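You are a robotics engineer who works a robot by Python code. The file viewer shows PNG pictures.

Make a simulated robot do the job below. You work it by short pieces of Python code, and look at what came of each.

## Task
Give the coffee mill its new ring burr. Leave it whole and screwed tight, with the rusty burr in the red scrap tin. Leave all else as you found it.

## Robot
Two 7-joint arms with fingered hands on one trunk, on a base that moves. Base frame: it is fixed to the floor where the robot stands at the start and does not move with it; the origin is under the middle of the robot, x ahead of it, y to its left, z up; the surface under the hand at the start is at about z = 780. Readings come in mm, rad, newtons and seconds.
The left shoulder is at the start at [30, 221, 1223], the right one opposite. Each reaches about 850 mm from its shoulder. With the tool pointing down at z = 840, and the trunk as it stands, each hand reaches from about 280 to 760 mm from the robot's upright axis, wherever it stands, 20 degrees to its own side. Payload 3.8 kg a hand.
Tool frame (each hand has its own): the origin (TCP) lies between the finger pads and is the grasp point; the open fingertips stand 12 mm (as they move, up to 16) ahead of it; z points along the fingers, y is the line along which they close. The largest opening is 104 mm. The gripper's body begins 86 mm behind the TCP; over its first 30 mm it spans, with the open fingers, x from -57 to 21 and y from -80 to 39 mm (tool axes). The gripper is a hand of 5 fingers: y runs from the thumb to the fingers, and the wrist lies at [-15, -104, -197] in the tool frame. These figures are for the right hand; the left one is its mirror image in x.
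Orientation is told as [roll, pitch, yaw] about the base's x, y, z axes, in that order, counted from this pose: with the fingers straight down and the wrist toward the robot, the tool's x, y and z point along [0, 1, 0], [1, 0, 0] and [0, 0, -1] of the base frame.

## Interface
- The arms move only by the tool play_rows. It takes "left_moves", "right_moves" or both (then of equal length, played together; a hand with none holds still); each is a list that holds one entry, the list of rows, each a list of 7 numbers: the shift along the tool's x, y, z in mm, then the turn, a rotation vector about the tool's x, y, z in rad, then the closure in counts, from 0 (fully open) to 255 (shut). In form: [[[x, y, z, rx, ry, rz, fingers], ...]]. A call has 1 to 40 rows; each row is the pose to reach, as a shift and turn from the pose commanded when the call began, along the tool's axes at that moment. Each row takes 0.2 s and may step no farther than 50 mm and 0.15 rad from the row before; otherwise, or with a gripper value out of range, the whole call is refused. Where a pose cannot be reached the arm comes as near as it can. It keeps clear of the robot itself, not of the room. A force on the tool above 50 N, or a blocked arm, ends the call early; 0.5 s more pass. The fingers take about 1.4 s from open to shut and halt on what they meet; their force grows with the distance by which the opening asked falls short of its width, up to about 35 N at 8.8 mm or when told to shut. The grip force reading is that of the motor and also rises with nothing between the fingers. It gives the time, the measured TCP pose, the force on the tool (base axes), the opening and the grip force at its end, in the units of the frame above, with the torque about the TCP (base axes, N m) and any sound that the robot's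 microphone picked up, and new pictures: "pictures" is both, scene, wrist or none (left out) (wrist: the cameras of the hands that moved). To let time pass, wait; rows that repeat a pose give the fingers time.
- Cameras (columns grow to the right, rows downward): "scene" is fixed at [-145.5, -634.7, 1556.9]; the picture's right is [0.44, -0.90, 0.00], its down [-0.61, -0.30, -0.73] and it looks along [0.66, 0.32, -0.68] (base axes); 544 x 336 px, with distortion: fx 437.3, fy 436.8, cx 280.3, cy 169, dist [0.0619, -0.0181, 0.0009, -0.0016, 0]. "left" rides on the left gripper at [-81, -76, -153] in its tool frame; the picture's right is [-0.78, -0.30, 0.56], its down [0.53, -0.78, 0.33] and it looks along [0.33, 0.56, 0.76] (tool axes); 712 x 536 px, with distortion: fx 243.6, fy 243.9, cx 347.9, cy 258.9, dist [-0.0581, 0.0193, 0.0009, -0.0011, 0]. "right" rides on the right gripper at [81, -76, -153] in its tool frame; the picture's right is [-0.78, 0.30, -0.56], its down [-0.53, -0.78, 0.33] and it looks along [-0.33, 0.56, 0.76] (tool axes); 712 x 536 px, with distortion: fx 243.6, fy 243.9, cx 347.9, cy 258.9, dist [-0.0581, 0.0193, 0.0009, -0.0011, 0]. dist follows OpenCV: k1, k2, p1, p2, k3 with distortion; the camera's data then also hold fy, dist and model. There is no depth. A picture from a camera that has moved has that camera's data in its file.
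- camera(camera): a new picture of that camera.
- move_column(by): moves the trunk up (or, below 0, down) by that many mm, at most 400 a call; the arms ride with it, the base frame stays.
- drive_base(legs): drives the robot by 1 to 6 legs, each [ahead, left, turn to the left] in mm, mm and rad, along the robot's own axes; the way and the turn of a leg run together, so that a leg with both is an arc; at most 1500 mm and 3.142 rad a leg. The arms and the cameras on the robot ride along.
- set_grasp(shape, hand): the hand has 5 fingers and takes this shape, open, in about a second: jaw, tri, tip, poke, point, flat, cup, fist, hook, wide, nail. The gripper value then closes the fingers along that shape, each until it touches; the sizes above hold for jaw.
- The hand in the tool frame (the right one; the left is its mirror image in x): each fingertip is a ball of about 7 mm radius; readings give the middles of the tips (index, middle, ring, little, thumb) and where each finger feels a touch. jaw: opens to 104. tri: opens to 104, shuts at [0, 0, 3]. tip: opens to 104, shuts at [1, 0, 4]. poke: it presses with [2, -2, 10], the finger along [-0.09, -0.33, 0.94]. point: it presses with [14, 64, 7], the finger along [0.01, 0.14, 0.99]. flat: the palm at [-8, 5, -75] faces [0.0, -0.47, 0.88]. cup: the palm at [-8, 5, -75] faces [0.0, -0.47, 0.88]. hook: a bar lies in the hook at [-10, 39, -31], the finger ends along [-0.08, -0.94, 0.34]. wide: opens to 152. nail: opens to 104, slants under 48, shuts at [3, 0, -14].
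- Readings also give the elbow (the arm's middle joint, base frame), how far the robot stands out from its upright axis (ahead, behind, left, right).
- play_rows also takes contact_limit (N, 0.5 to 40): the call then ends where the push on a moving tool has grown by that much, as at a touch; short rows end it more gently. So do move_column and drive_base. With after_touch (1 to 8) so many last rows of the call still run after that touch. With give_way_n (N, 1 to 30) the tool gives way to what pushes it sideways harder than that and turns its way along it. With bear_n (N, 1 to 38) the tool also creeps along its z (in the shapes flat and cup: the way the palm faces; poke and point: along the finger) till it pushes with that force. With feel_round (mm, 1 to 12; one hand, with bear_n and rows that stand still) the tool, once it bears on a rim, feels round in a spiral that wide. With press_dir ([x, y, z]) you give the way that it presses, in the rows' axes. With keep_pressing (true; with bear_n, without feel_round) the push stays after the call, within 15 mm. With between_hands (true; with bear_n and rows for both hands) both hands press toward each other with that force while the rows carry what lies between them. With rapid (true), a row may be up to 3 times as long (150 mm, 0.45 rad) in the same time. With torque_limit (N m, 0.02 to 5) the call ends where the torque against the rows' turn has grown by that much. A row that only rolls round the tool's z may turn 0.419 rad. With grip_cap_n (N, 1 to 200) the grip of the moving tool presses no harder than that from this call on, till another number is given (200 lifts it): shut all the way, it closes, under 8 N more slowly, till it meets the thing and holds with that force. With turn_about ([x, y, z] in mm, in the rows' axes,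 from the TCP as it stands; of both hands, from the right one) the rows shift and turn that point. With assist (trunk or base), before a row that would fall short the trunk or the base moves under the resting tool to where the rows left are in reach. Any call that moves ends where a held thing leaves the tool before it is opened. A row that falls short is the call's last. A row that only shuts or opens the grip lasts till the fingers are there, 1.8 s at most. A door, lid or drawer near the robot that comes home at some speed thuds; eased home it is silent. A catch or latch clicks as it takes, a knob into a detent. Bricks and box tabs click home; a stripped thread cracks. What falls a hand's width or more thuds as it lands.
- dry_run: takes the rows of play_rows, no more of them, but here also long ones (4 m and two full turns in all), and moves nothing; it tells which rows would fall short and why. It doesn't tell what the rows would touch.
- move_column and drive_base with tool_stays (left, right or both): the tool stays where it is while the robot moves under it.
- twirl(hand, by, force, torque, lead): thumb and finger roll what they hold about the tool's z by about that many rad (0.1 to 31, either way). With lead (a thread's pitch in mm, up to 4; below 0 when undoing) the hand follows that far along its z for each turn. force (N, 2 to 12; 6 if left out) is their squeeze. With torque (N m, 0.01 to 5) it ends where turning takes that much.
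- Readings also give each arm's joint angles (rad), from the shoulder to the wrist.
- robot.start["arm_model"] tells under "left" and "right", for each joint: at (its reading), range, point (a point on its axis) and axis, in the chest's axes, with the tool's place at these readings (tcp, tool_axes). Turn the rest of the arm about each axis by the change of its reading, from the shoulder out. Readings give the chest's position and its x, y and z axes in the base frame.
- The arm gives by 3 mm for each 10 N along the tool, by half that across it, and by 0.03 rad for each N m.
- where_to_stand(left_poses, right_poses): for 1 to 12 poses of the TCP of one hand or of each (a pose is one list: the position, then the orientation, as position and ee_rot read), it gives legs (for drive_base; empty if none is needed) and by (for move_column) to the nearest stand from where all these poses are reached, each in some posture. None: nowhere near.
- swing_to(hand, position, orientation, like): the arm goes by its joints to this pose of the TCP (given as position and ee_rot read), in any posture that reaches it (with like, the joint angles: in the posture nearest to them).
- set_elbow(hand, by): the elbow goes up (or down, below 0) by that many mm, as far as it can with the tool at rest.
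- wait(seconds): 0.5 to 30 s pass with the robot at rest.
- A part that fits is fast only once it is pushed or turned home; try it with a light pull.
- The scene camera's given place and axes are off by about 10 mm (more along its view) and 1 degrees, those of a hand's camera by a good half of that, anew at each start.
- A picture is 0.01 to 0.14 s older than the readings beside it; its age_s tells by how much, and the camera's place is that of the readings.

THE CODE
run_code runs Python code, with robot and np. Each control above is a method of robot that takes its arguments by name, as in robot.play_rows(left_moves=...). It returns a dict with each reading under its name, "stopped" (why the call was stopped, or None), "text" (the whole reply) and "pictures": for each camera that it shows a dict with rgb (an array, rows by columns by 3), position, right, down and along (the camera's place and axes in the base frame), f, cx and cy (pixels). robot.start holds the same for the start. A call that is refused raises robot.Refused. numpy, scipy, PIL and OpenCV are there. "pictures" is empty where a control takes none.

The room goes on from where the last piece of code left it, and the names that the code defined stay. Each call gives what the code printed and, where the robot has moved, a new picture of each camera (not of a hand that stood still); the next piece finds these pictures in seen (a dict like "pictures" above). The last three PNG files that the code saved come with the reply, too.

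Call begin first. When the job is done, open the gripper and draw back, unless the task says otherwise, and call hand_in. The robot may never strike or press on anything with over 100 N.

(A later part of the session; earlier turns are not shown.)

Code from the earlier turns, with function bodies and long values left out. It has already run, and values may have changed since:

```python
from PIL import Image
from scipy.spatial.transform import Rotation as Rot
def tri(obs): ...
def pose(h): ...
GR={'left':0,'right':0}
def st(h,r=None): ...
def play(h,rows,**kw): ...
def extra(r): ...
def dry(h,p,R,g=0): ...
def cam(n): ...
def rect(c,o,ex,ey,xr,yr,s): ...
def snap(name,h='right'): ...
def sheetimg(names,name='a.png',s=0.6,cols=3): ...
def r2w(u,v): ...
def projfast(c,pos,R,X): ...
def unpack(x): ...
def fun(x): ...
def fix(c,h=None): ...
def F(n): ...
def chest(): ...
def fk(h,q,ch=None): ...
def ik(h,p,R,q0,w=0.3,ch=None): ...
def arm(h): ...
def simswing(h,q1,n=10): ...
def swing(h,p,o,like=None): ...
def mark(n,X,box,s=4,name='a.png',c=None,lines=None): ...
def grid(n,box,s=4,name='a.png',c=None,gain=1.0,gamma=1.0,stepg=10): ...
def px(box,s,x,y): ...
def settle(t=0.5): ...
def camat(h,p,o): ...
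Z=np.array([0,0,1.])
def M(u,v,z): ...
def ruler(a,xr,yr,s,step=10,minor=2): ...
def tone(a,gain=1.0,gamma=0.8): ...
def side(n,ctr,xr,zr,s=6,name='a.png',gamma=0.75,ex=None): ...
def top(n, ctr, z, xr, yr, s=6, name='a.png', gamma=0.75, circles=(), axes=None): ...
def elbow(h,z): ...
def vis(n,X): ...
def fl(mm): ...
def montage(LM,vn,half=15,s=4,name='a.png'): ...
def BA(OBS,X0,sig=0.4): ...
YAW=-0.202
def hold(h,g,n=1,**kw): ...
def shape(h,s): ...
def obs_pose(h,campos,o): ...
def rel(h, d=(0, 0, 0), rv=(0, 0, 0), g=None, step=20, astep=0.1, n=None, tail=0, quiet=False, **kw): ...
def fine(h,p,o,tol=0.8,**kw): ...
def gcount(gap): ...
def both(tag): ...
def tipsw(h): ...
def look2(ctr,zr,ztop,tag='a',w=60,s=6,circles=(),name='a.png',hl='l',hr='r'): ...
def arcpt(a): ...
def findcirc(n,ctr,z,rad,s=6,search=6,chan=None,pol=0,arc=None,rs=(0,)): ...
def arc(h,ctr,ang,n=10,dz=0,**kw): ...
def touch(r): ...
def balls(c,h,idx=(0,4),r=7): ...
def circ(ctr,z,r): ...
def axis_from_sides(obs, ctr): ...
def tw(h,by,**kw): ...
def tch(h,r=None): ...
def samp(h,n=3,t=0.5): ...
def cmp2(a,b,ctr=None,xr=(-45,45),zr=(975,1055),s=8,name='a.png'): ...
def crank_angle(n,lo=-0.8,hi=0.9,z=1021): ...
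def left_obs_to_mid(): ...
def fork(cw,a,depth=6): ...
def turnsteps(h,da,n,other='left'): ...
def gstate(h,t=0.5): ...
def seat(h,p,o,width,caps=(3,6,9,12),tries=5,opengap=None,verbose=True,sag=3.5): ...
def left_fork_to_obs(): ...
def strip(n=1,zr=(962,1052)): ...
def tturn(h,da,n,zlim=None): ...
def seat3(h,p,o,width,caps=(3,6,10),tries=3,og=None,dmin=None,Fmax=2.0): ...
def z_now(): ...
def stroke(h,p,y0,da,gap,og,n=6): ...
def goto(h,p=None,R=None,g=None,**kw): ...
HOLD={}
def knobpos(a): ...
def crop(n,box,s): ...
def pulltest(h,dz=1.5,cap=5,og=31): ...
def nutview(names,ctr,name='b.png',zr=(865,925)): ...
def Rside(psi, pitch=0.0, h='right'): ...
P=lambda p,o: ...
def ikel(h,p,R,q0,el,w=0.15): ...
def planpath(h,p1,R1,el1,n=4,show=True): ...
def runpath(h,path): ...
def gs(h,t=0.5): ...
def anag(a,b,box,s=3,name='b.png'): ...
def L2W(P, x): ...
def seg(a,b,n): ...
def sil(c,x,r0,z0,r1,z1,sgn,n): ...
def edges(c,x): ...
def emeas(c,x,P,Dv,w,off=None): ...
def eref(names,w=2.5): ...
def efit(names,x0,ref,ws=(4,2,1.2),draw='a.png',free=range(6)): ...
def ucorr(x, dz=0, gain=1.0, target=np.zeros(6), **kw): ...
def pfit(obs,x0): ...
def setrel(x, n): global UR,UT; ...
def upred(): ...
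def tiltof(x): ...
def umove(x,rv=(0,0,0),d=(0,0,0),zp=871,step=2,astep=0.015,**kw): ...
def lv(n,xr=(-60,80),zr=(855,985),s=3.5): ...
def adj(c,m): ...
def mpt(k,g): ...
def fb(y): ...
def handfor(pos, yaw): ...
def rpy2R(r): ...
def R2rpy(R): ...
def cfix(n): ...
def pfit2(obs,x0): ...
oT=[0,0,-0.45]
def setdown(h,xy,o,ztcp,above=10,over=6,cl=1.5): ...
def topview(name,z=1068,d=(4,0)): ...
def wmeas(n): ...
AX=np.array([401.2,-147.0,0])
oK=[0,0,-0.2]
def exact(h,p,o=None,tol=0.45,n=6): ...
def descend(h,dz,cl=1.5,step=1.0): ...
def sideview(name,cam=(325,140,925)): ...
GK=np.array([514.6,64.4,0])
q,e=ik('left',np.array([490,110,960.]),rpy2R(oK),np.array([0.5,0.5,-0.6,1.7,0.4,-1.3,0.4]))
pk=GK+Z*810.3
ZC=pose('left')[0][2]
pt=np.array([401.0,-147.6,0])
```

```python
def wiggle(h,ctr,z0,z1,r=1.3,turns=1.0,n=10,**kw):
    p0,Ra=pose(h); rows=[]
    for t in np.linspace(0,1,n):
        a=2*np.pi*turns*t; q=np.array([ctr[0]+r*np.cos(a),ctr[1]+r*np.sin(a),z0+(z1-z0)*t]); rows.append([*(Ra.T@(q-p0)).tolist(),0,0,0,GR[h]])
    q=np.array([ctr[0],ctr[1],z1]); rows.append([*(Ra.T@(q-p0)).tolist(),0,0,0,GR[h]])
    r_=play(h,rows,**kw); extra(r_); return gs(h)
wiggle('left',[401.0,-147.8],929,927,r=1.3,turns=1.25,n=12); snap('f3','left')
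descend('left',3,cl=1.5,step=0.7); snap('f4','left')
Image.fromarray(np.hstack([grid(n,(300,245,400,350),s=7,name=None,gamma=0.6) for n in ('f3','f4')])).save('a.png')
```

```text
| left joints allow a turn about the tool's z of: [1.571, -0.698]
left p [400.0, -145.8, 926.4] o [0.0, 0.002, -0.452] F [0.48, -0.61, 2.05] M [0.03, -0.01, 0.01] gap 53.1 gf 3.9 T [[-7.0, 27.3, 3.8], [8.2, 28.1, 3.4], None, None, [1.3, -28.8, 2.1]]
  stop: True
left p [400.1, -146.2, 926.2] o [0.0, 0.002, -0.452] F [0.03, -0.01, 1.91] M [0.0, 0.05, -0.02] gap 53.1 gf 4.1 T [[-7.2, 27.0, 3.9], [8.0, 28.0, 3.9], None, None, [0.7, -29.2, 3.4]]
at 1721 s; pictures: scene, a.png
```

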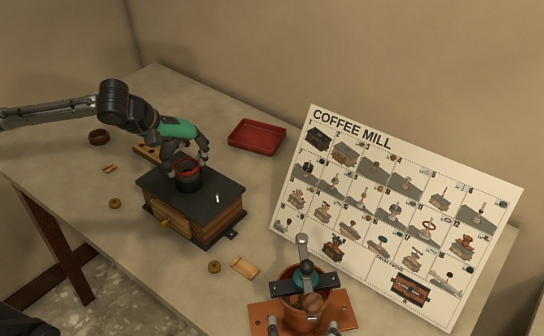

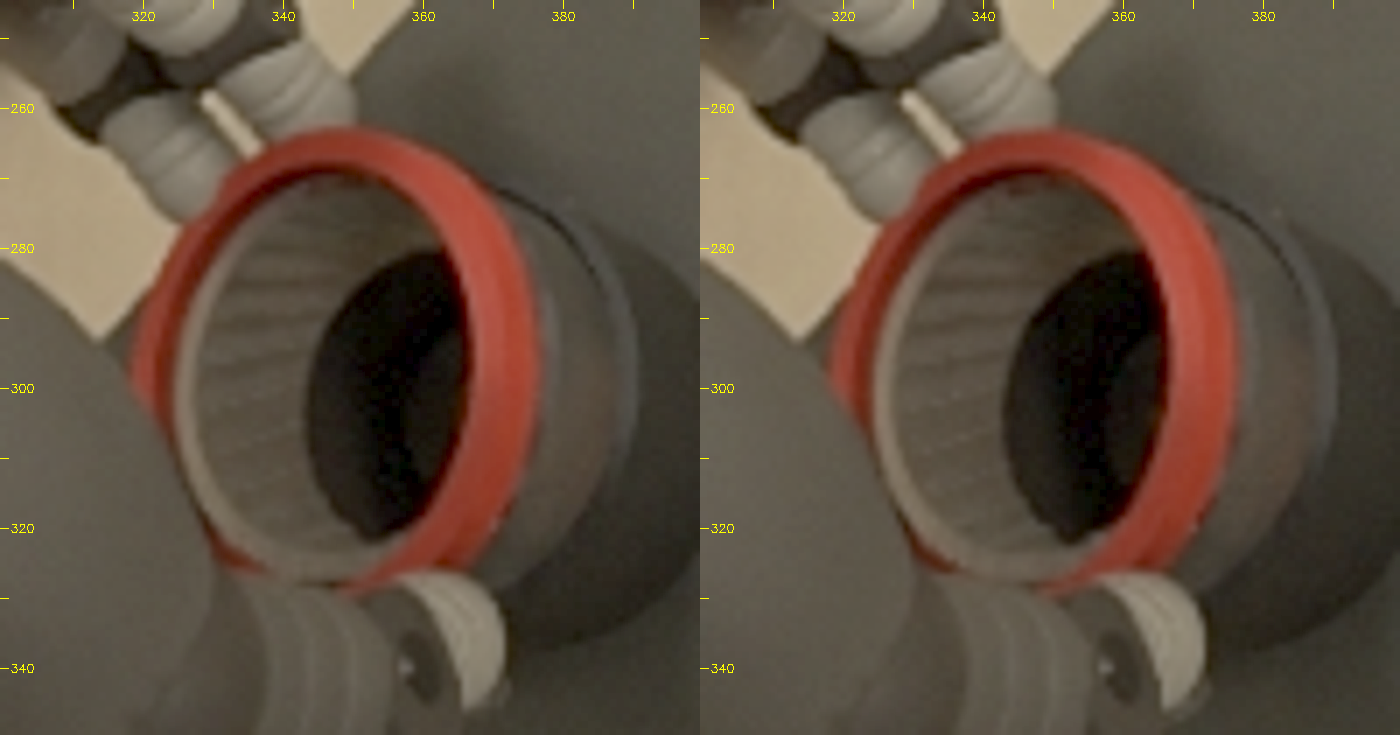

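```python
rel('left',[0.3,-2.2,0.2],step=0.6,quiet=True); gs('left'); snap('f5','left')
Image.fromarray(np.hstack([grid(n,(300,245,400,350),s=7,name=None,gamma=0.6) for n in ('f4','f5')])).save('a.png')
```

```text
left p [400.2, -148.4, 926.2] o [0.0, 0.002, -0.452] F [-0.11, 0.57, 0.88] M [0.04, 0.03, -0.02] gap 53.1 gf 4.5 T [[-7.3, 25.9, 3.8], [8.0, 28.4, 3.7], None, None, [0.5, -28.9, 3.2]]
at 1723 s; pictures: scene, a.png
```

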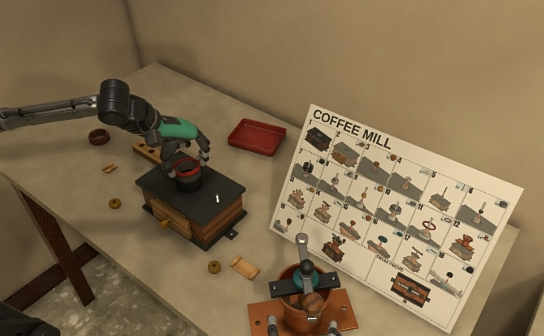

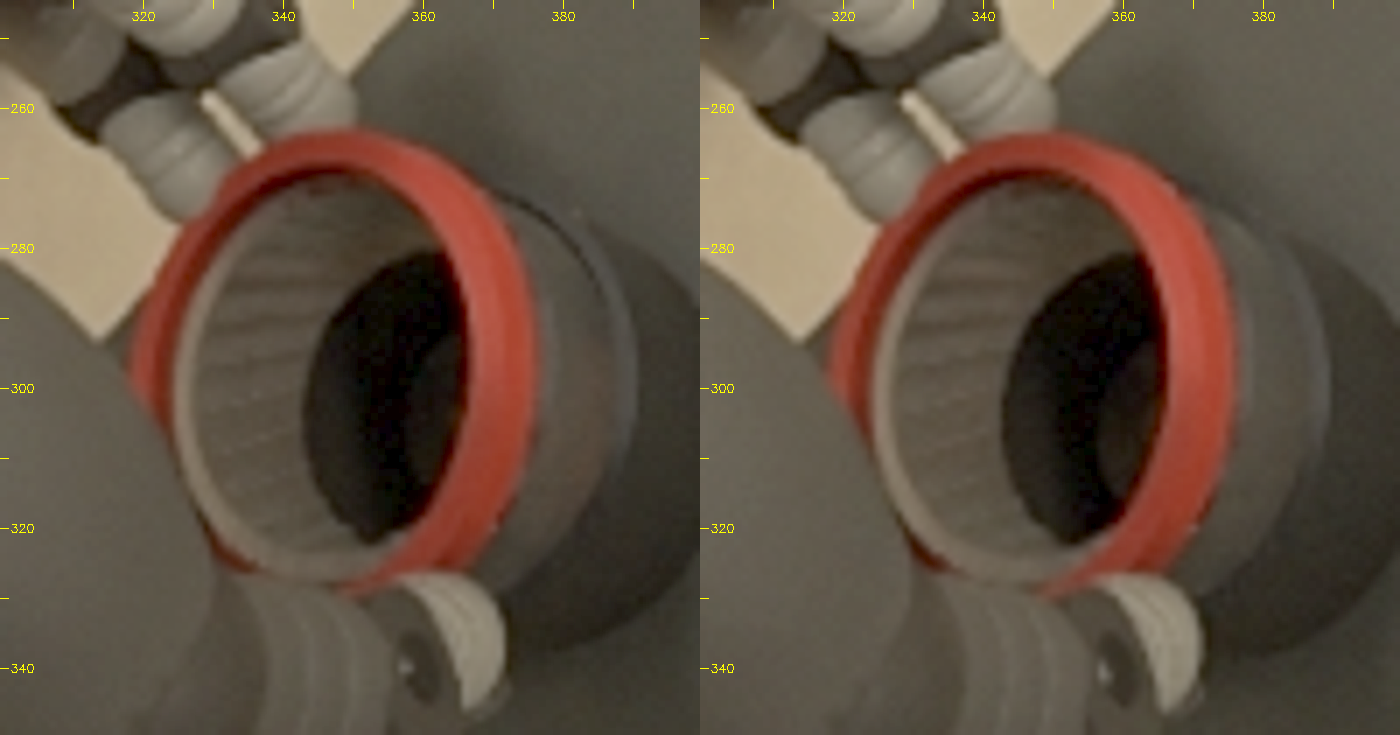

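```python
rel('left',[0,-1.3,0.8],step=0.5,quiet=True); gs('left'); snap('f6','left')
HOLD['left']=False
play('left',[[0,0,0,0,0,0,int(g)] for g in np.linspace(gcount(54),gcount(70),5)]); snap('f7','left')
Image.fromarray(np.hstack([grid(n,(300,245,400,350),s=7,name=None,gamma=0.6) for n in ('f6','f7')])).save('a.png')
```

```text
left p [400.4, -151.2, 928.1] o [0.0, 0.002, -0.452] F [0.23, 1.25, -0.19] M [0.0, 0.03, 0.01] gap 52.9 gf 4.4 T [[-6.3, 26.8, 4.5], [8.2, 28.0, 3.9], None, None, [1.2, -28.3, 3.1]]
at 1726 s; pictures: scene, left, a.png
```

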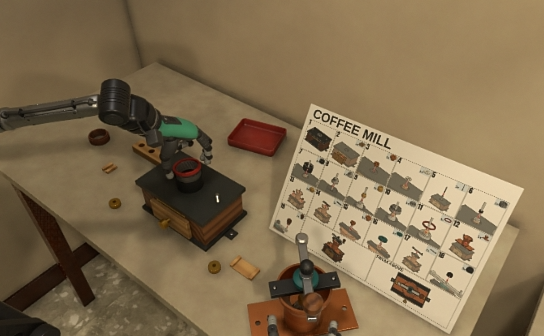

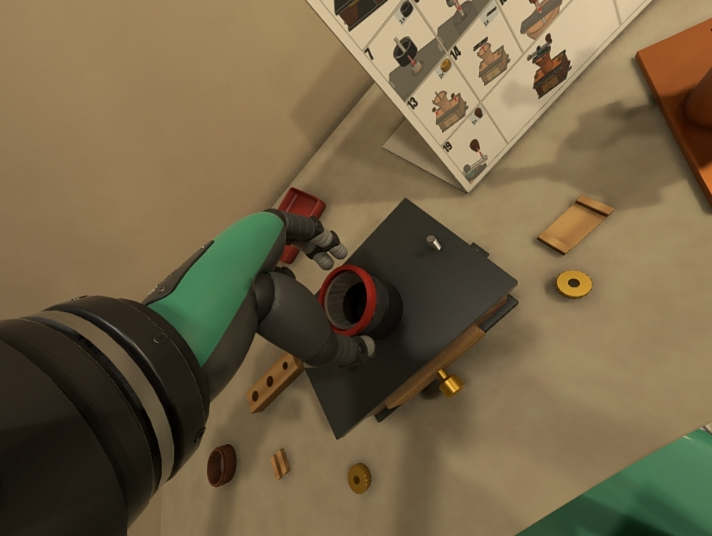

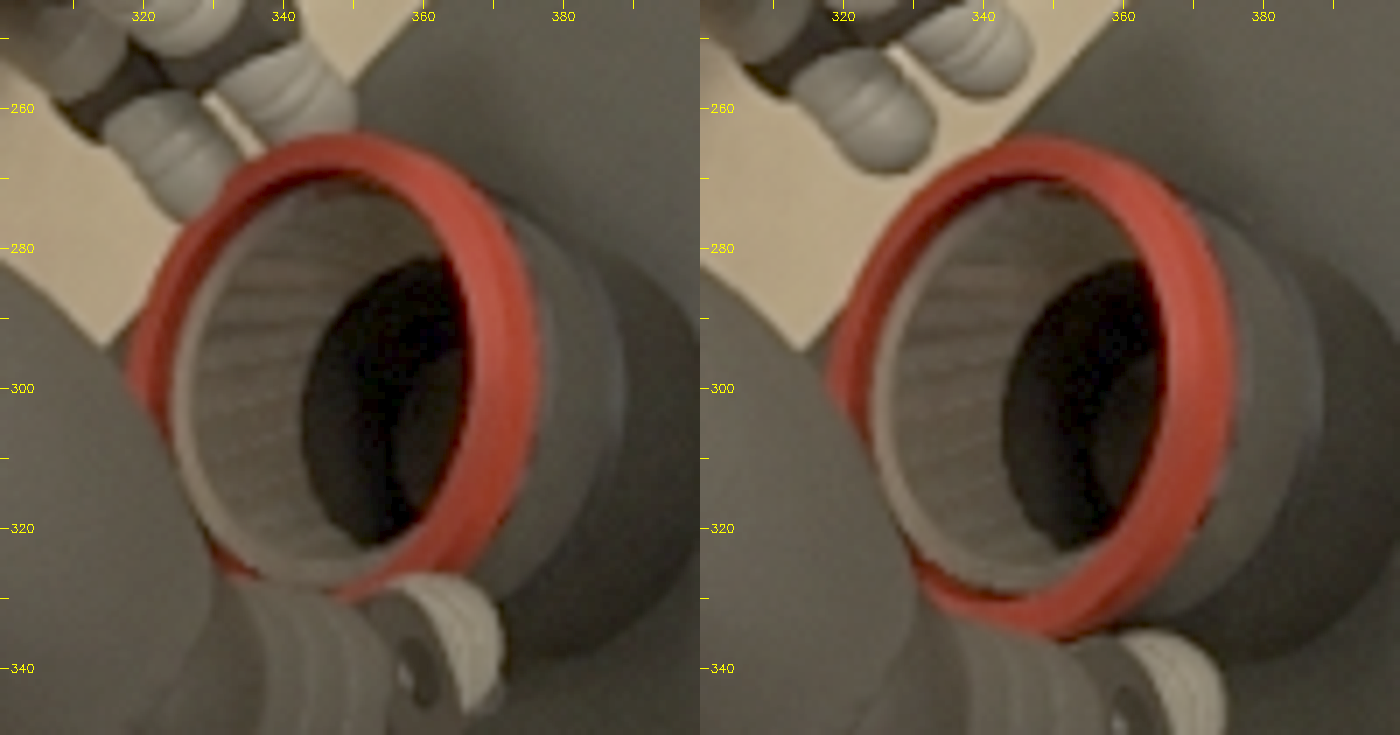

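```python
rel('left',[0,0,40],step=8,quiet=True)
topview('f8',z=1100)
top('f8',AX,923,(-36,36),(-36,36),s=11,name='a.png',gamma=0.6)
sideview('f9',(300,60,918)); arm('left')
side('f9',AX,(-40,40),(865,940),s=11,name='b.png',gamma=0.5)
```

```text
[ 399.639 -147.903 1108.541]
left q [1.011, 0.33, -1.88, 0.913, 0.824, 0.976, 0.407] elbow [171.3, 289.1, 1134.6]
at 1739 s; pictures: scene, left, a.png, b.png
```

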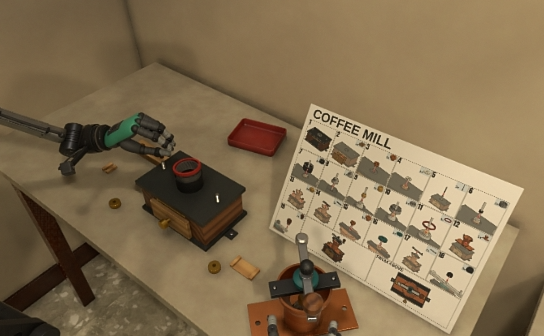

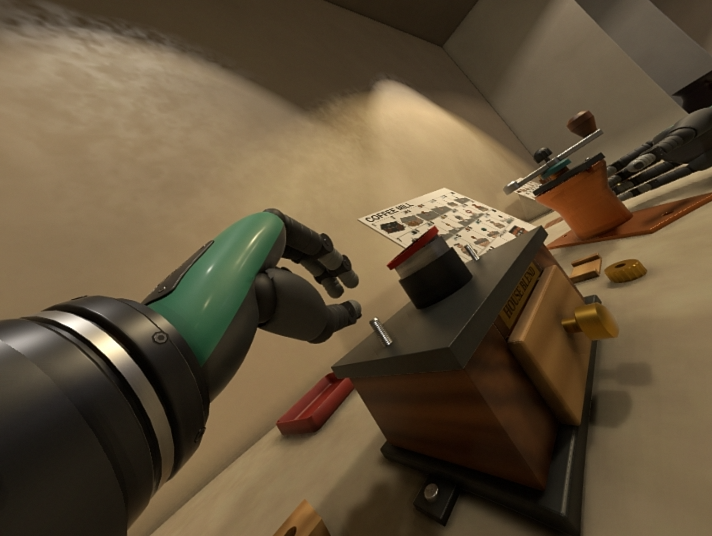

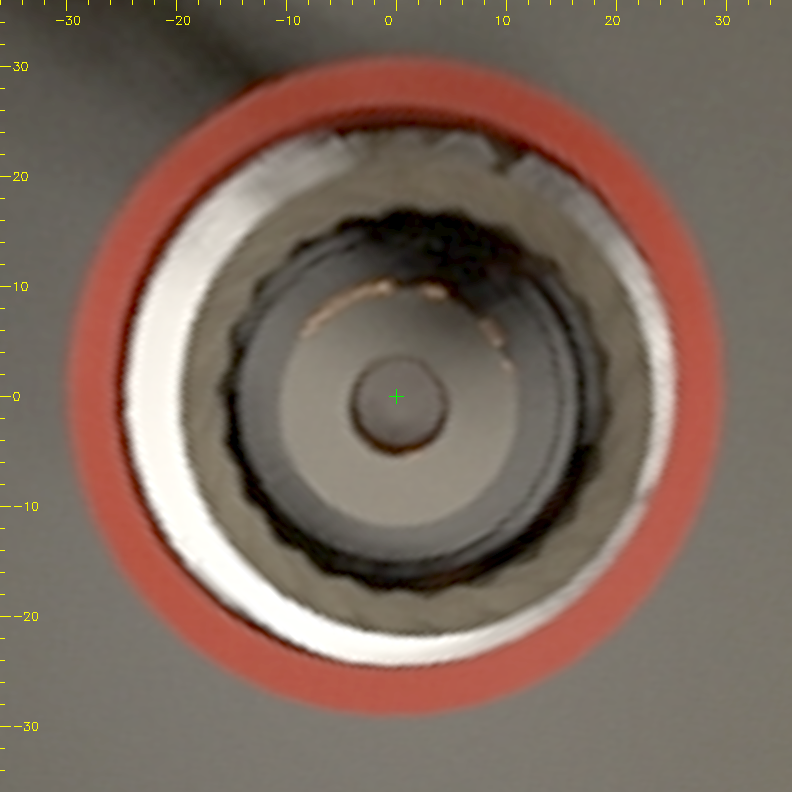

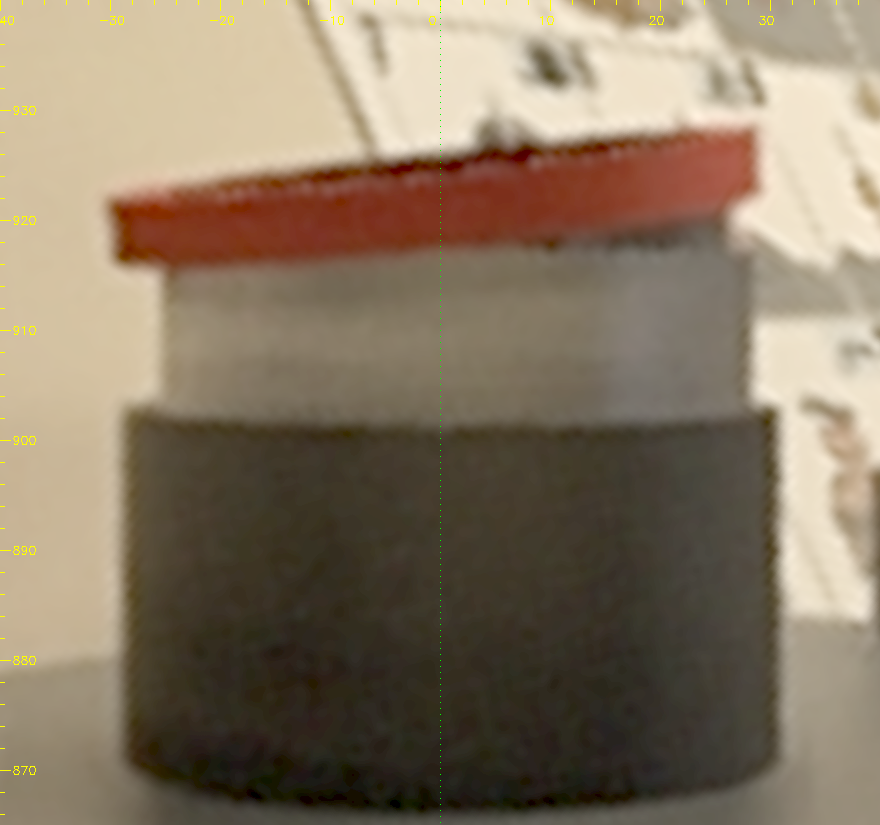

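```python
goto('left',[460,-20,1000],[0,-0.5,-0.8],step=25,quiet=True)
RT=Rot.from_rotvec([-0.10,0.074,0]).as_matrix()@rpy2R(oT); pk=np.array([401.4,-146.9,926.8])
hold('left',gcount(72),grip_cap_n=200)
goto('left',pk+Z*40,RT,step=20,quiet=True); arm('left')
goto('left',pk,RT,step=4,contact_limit=2,quiet=True); fine('left',pk,RT)
play('left',[[0,0,0,0,0,0,int(g)] for g in np.linspace(gcount(68),gcount(60),3)],grip_cap_n=2.5)
hold('left',255,grip_cap_n=2.5); gs('left'); hold('left',255,grip_cap_n=4); gs('left'); snap('f10','left')
rel('left',[0,0,3.5],step=1,quiet=True); gs('left'); snap('f11','left')
Image.fromarray(np.hstack([grid(n,(300,245,400,350),s=7,name=None,gamma=0.6) for n in ('f10','f11')])).save('a.png')
```

```text
left q [0.735, -0.023, -0.935, 1.44, 0.337, -1.286, 0.585] elbow [140.4, 191.9, 1090.6]
left pos [ 399.9 -145.6  927.7] rot [-0.126, 0.025, -0.449] F [-0.2, 0.6, 0.0] M [0.01, -0.01, 0.03] gap 72.8 gf 0.0 stop: None
left p [400.0, -145.6, 927.8] o [-0.126, 0.025, -0.449] F [0.37, -0.07, 0.1] M [-0.01, -0.02, -0.03] gap 54.3 gf 2.2 T [[-7.8, 27.9, 4.3], [8.0, 29.0, 3.8], None, None, [1.2, -29.5, 3.2]]
left p [400.1, -145.6, 927.7] o [-0.126, 0.025, -0.449] F [0.43, -0.31, 0.07] M [0.0, 0.0, 0.03] gap 52.8 gf 3.7 T [[-8.1, 27.7, 4.2], [7.6, 28.7, 3.6], None, None, [1.2, -28.5, 3.7]]
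left p [400.3, -146.5, 932.2] o [-0.126, 0.025, -0.449] F [0.02, -0.22, 0.31] M [-0.02, 0.0, 0.02] gap 52.8 gf 4.1 T [[-7.3, 28.8, 3.6], [8.7, 27.9, 3.7], None, None, [1.4, -28.8, 2.9]]
at 1755 s; pictures: scene, left, a.png
```

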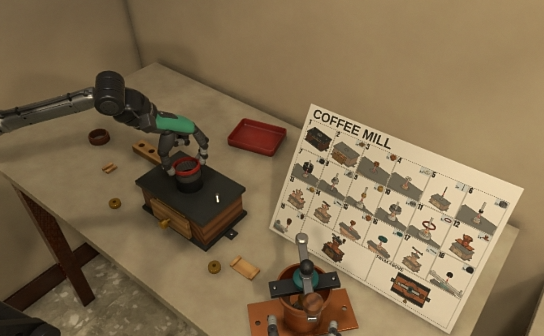

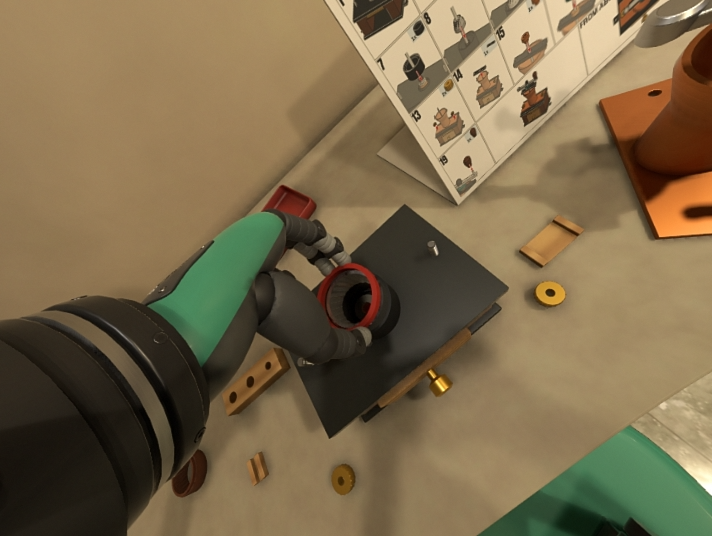

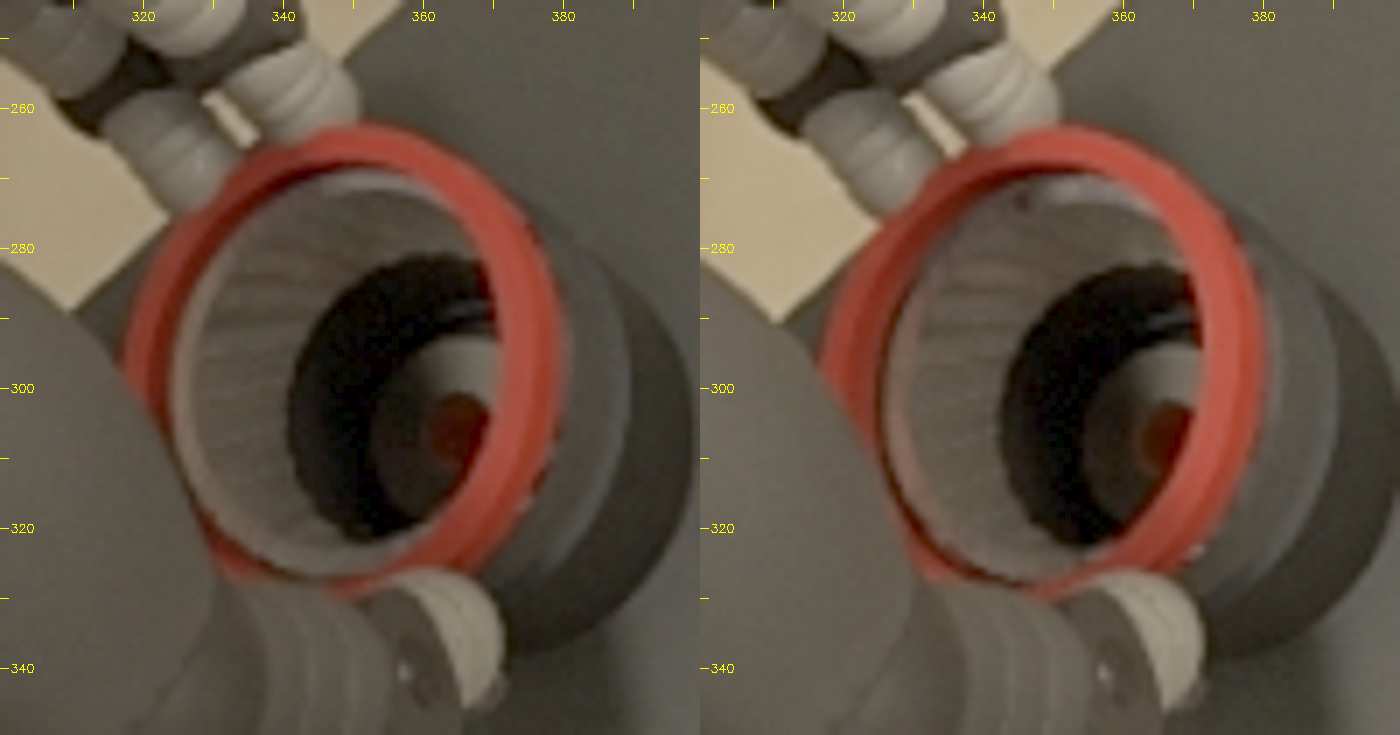

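```python
p,R=pose('left')
rel('left',np.array([399.8,-147.0,930.3])-p,step=0.7,quiet=True); gs('left')
p,R=pose('left')
rel('left',np.array([398.8,-148.5,930.2])-p,step=0.5,quiet=True); gs('left'); snap('f12','left')
Image.fromarray(np.hstack([grid(n,(300,245,400,350),s=7,name=None,gamma=0.6) for n in ('f11','f12')])).save('a.png')
```

```text
left p [399.9, -147.3, 929.8] o [-0.126, 0.025, -0.449] F [0.06, -0.06, 0.29] M [-0.05, 0.0, 0.0] gap 52.8 gf 4.5 T [[-6.6, 28.2, 3.9], [7.8, 28.1, 3.5], None, None, [1.1, -28.8, 3.2]]
left p [398.1, -147.8, 929.7] o [-0.126, 0.026, -0.45] F [0.19, 0.03, -0.51] M [0.04, 0.04, -0.01] gap 52.7 gf 3.5 T [[-7.0, 27.3, 3.7], [8.3, 27.6, 3.9], None, None, [0.6, -29.1, 2.8]]
at 1758 s; pictures: scene, a.png
```

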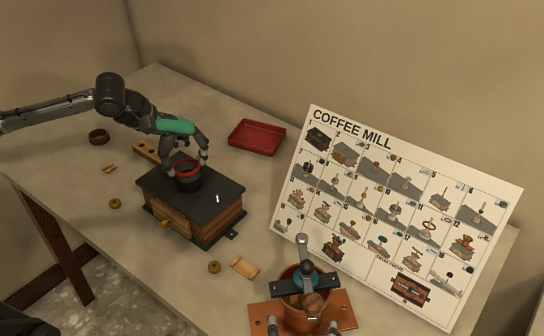

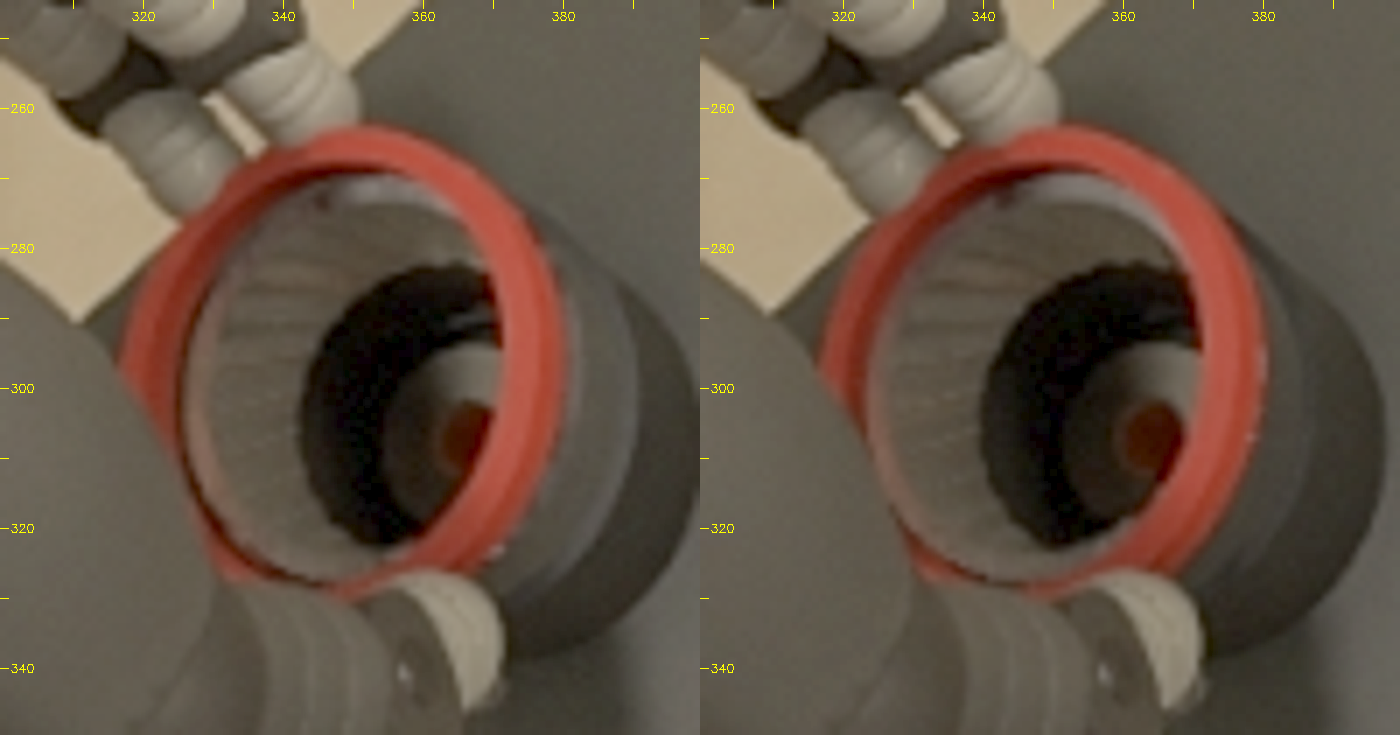

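```python
p,R=pose('left'); rv=Rot.from_matrix(rpy2R(oT)@R.T).as_rotvec(); c=p+np.array([0.59*25,0.81*25,-8])
rel('left',Rot.from_rotvec(rv*0.7).as_matrix()@(p-c)-(p-c),rv*0.7,step=1,astep=0.02,quiet=True); gs('left')
play('left',[[0,0,0,0,0,0,int(g)] for g in np.linspace(gcount(54),gcount(70),5)]); snap('f13','left')
rel('left',[0,0,40],step=8,quiet=True)
topview('f8',z=1100)
top('f8',AX,923,(-36,36),(-36,36),s=11,name='a.png',gamma=0.6)
sideview('f9',(300,60,918)); arm('left')
side('f9',AX,(-40,40),(865,940),s=11,name='b.png',gamma=0.5)
```

```text
left p [398.5, -149.4, 927.4] o [-0.038, 0.002, -0.452] F [0.11, -0.39, -0.57] M [0.02, 0.05, 0.03] gap 52.7 gf 3.9 T [[-8.0, 27.9, 4.3], [7.9, 27.7, 3.4], None, None, [1.4, -29.0, 3.1]]
[ 401.819 -148.701 1108.503]
left q [0.997, 0.326, -1.854, 0.901, 0.792, 0.977, 0.424] elbow [169.3, 291.3, 1127.7]
at 1774 s; pictures: scene, left, a.png, b.png
```

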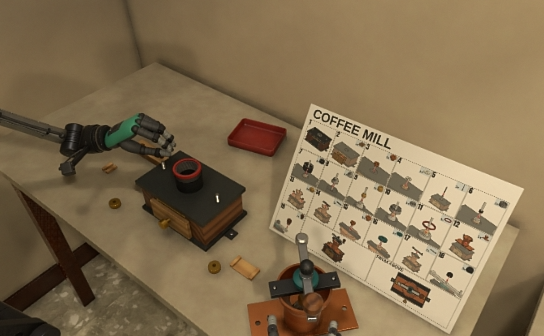

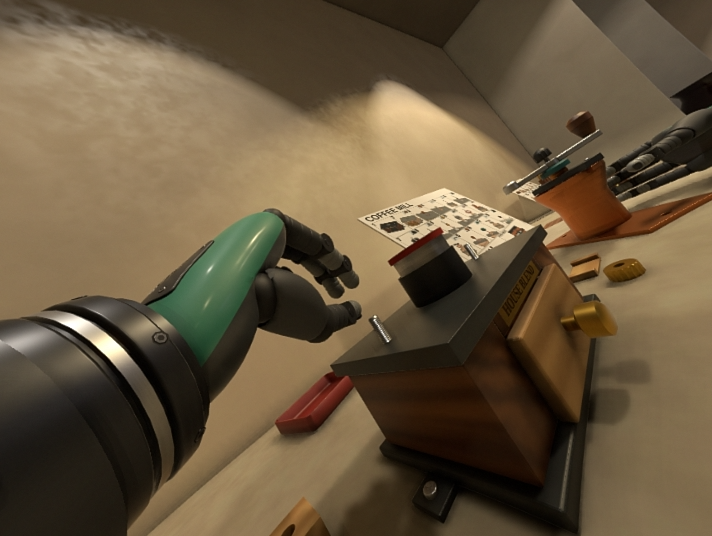

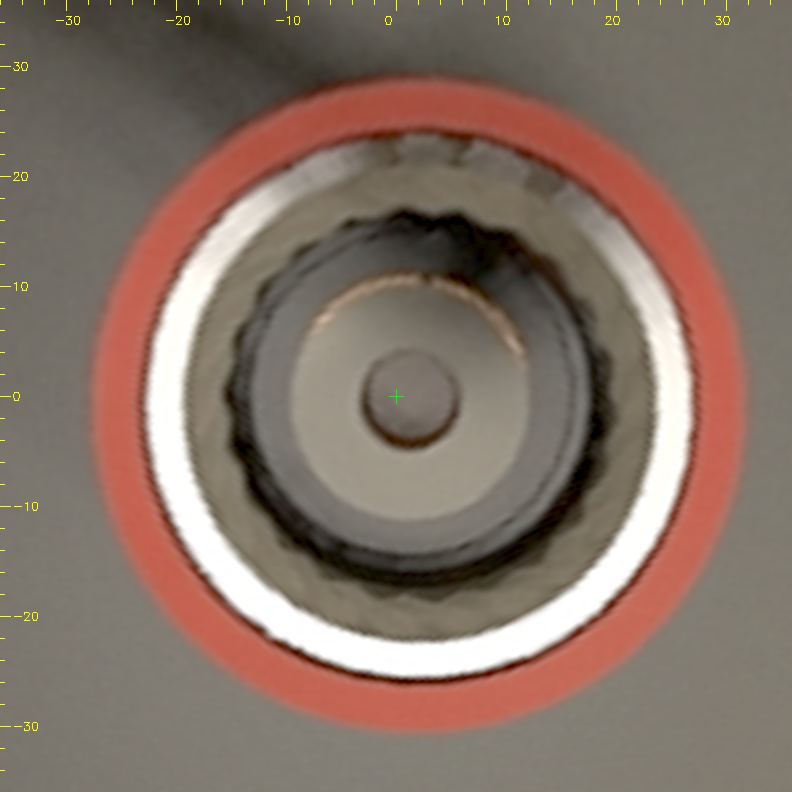

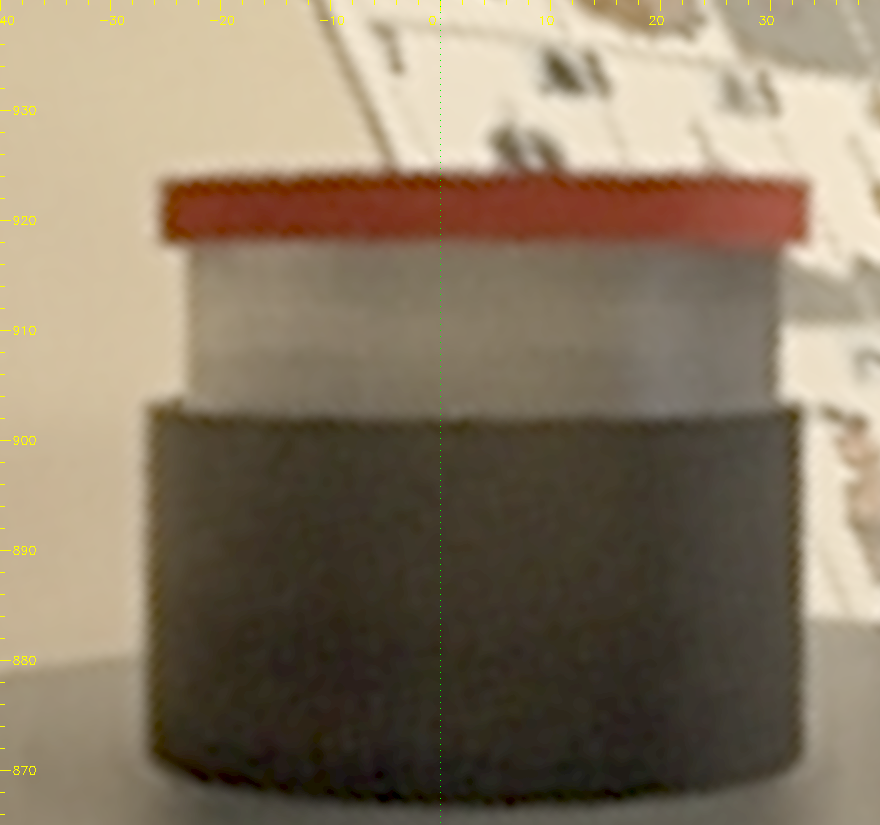

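```python
snap('u0','right'); st('right'); arm('right')
grid('u0',(190,150,450,470),s=3.6,name='a.png',gamma=0.7)
```

```text
right pos [ 216.4 -503.9  848.1] rot [1.562, 0.074, -1.206] F [-0.1, 0.6, 0.7] M [-0.03, 0.02, 0.0] gap 92.4 gf 0.0 stop: None
right q [-0.374, 0.002, 0.838, 1.335, 2.37, -0.777, -0.602] elbow [-159.6, -244.6, 1016.9]
at 1774 s; pictures: a.png
```

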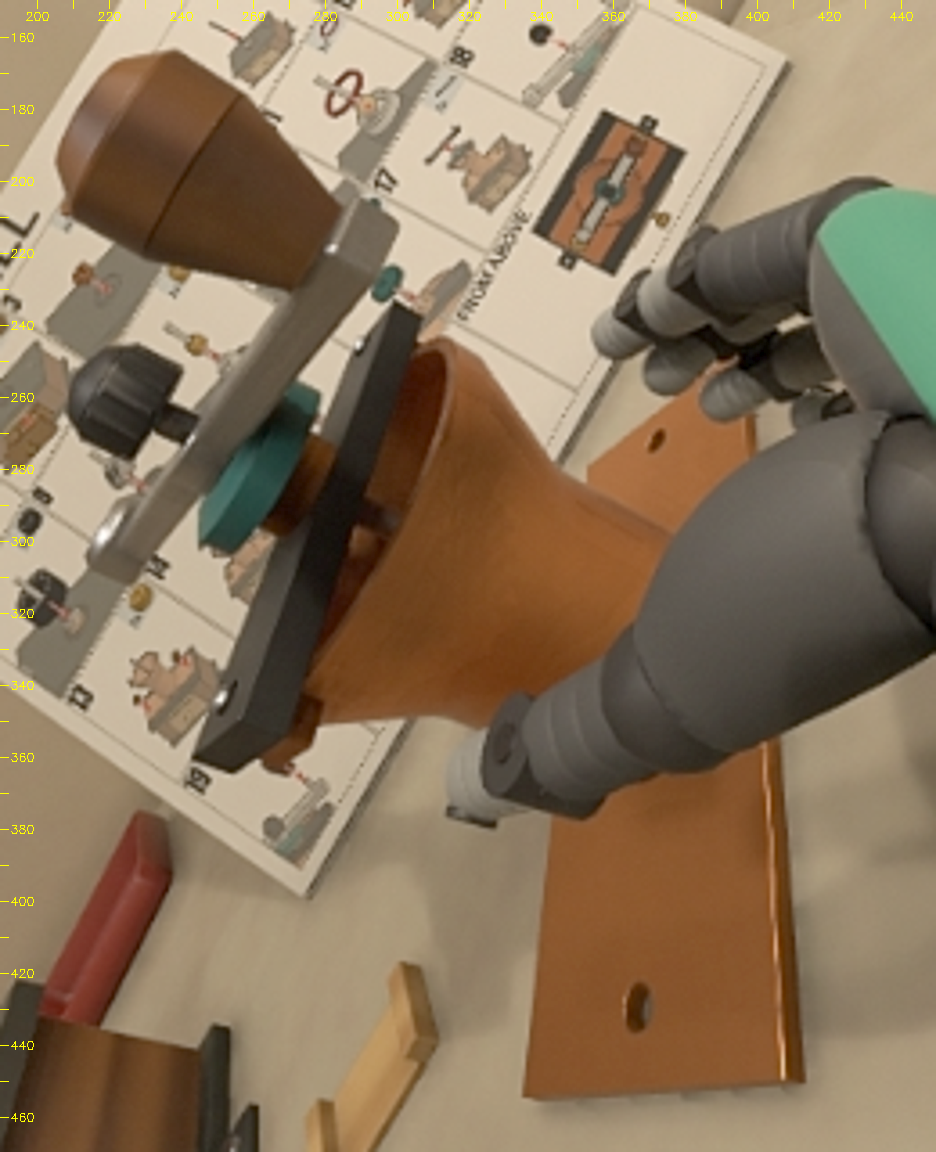

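```python
xu=pfit2([('u0','pBL',(335.3,453.9)),('u0','pFL',(408.6,449.4)),('u0','hL',(366.9,429.7)),('u0','hR',(372.5,272.2)),('u0','pBR',(353.3,279.4)),('u0','bFR',(300,234.2)),('u0','bFRb',(306.7,238)),('u0','bBL',(243.9,360.3))],np.array([-135,-335,-91,0,0,0.9]))
U=L2W([0,0,871],xu); print(U,'plate yaw',YAW+xu[5])
for psi in (0.8,0.6,-0.1,-0.3):
    R=Rside(psi); print(psi); dry('right',np.r_[U[:2],780+68]+R[:,2]*-2,R)
```

```text
[-132.477 -337.387  -91.614   -0.001   -0.005    0.844] tilt [ 0.001 -0.004  0.   ] [[0.1, 0.2], [-0.6, -0.4], [0.6, -0.3], [0.0, 0.4], [-0.0, 0.1], [0.0, -0.8], [1.0, 0.1], [-0.6, 0.9]]
[ 268.223 -485.187  779.386] plate yaw 0.6420302713838171
0.8
every row is in reach
right fingertips at the last pose, as now bent (base frame): [[307.0, -521.0, 855.0], [307.0, -521.0, 838.0], [306.0, -524.0, 822.0], [293.0, -534.0, 806.0], [230.0, -447.0, 849.0]]
0.6
every row is in reach
right fingertips at the last pose, as now bent (base frame): [[300.0, -528.0, 855.0], [300.0, -528.0, 838.0], [298.0, -531.0, 822.0], [282.0, -538.0, 806.0], [238.0, -440.0, 849.0]]
-0.1
every row is in reach
right fingertips at the last pose, as now bent (base frame): [[265.0, -538.0, 855.0], [265.0, -538.0, 838.0], [262.0, -539.0, 822.0], [245.0, -535.0, 806.0], [274.0, -432.0, 849.0]]
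-0.3
every row is in reach
right fingertips at the last pose, as now bent (base frame): [[254.0, -537.0, 855.0], [254.0, -537.0, 838.0], [251.0, -537.0, 822.0], [235.0, -530.0, 806.0], [285.0, -434.0, 849.0]]
at 1774 s; pictures: scene
```

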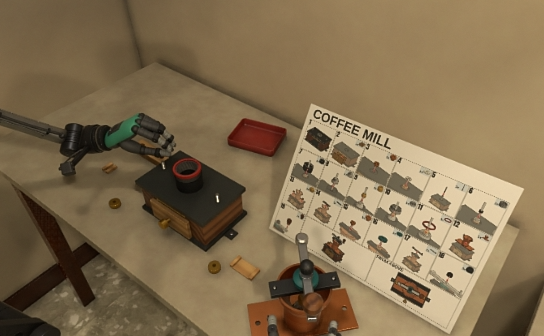

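```python
def gripunit(U,psi,caps=(4,8,13),zoff=68,dz=0.0):
    R=Rside(psi); zg=R[:,2]; p=np.r_[U[:2],780+zoff]+zg*dz
    hold('right',gcount(96),grip_cap_n=200)
    goto('right',p-zg*55+Z*2,R,step=10,astep=0.06,quiet=True)
    goto('right',p,R,step=6,contact_limit=3,quiet=True); exact('right',p,R,tol=0.9,n=3)
    hold('right',gcount(80))
    for c in caps: hold('right',255,grip_cap_n=c); gs('right')
gripunit(U,0.65); arm('right'); snap('u1','right')
HOLD['right']=True
for i in range(4):
    rel('right',[0,0,4],step=1.5,quiet=True); gs('right')
snap('u2','right'); gs('right',10); snap('u3','right')
Image.fromarray(np.hstack([anag('u1','u2',(180,60,500,530),2,None),anag('u2','u3',(180,60,500,530),2,None)])).save('a.png')
```

```text
exact 1 [0.1 0.2 0.9]
right p [266.8, -485.0, 848.0] o [1.572, 0.001, -0.924] F [0.87, -0.82, -0.4] M [-0.01, -0.04, 0.0] gap 72.6 gf 4.4 T [[7.6, 39.3, 0.6], [-10.9, 31.7, 3.7], [-28.1, 33.2, -0.8], None, [2.3, -40.2, -0.7]]
right p [267.3, -484.8, 847.8] o [1.572, -0.001, -0.924] F [1.67, -0.65, 0.31] M [-0.02, -0.02, -0.05] gap 67.9 gf 7.6 T [[8.0, 38.2, 1.7], [-11.3, 32.5, 3.1], [-28.2, 33.4, -1.6], None, [2.5, -40.2, 0.1]]
right p [267.3, -484.5, 847.7] o [1.572, -0.001, -0.924] F [1.85, -0.09, -0.1] M [-0.07, -0.03, -0.1] gap 67.2 gf 12.9 T [[7.9, 38.1, 0.9], [-11.9, 31.5, 3.1], [-28.7, 34.0, -1.2], None, [1.4, -39.8, -0.3]]
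right q [-0.225, 0.206, 0.75, 1.066, 2.311, -1.009, -0.628] elbow [-110.9, -302.0, 1018.6]
right p [268.6, -486.5, 850.5] o [1.572, 0.003, -0.923] F [-0.16, -0.04, -7.91] M [-0.03, 0.0, -0.01] gap 67.1 gf 13.4 T [[7.1, 37.5, 1.4], [-12.1, 31.8, 2.8], [-27.9, 33.3, -1.4], None, [0.0, -40.4, -1.3]]
right p [266.4, -485.4, 852.9] o [1.573, 0.003, -0.922] F [0.04, 0.03, -9.32] M [0.04, 0.0, -0.05] gap 67.9 gf 13.1 T [[7.1, 39.5, 0.9], [-11.7, 31.4, 3.1], [-27.5, 32.0, -2.2], None, [1.4, -40.7, -1.2]]
right p [267.6, -485.8, 857.8] o [1.573, 0.005, -0.922] F [-0.17, 0.33, -11.8] M [-0.03, 0.0, 0.01] gap 68.0 gf 12.7 T [[6.1, 38.8, 0.3], [-11.0, 32.3, 3.0], [-28.4, 33.4, -1.1], None, [0.7, -39.9, -1.0]]
right p [268.0, -486.0, 861.7] o [1.572, 0.004, -0.923] F [-0.21, -0.37, -11.85] M [-0.03, -0.02, -0.02] gap 68.0 gf 12.9 T [[7.2, 38.7, 0.7], [-11.2, 31.7, 3.0], [-27.5, 33.2, -1.2], None, [0.8, -39.4, -1.4]]
right p [267.9, -486.1, 861.7] o [1.572, 0.004, -0.923] F [0.01, 0.09, -11.71] M [-0.02, -0.03, 0.01] gap 66.4 gf 13.0 T [[7.8, 38.5, 1.0], [-10.8, 31.6, 3.3], [-29.3, 32.0, -0.8], None, [1.3, -40.8, -1.0]]
at 1800 s; pictures: scene, right, a.png
```

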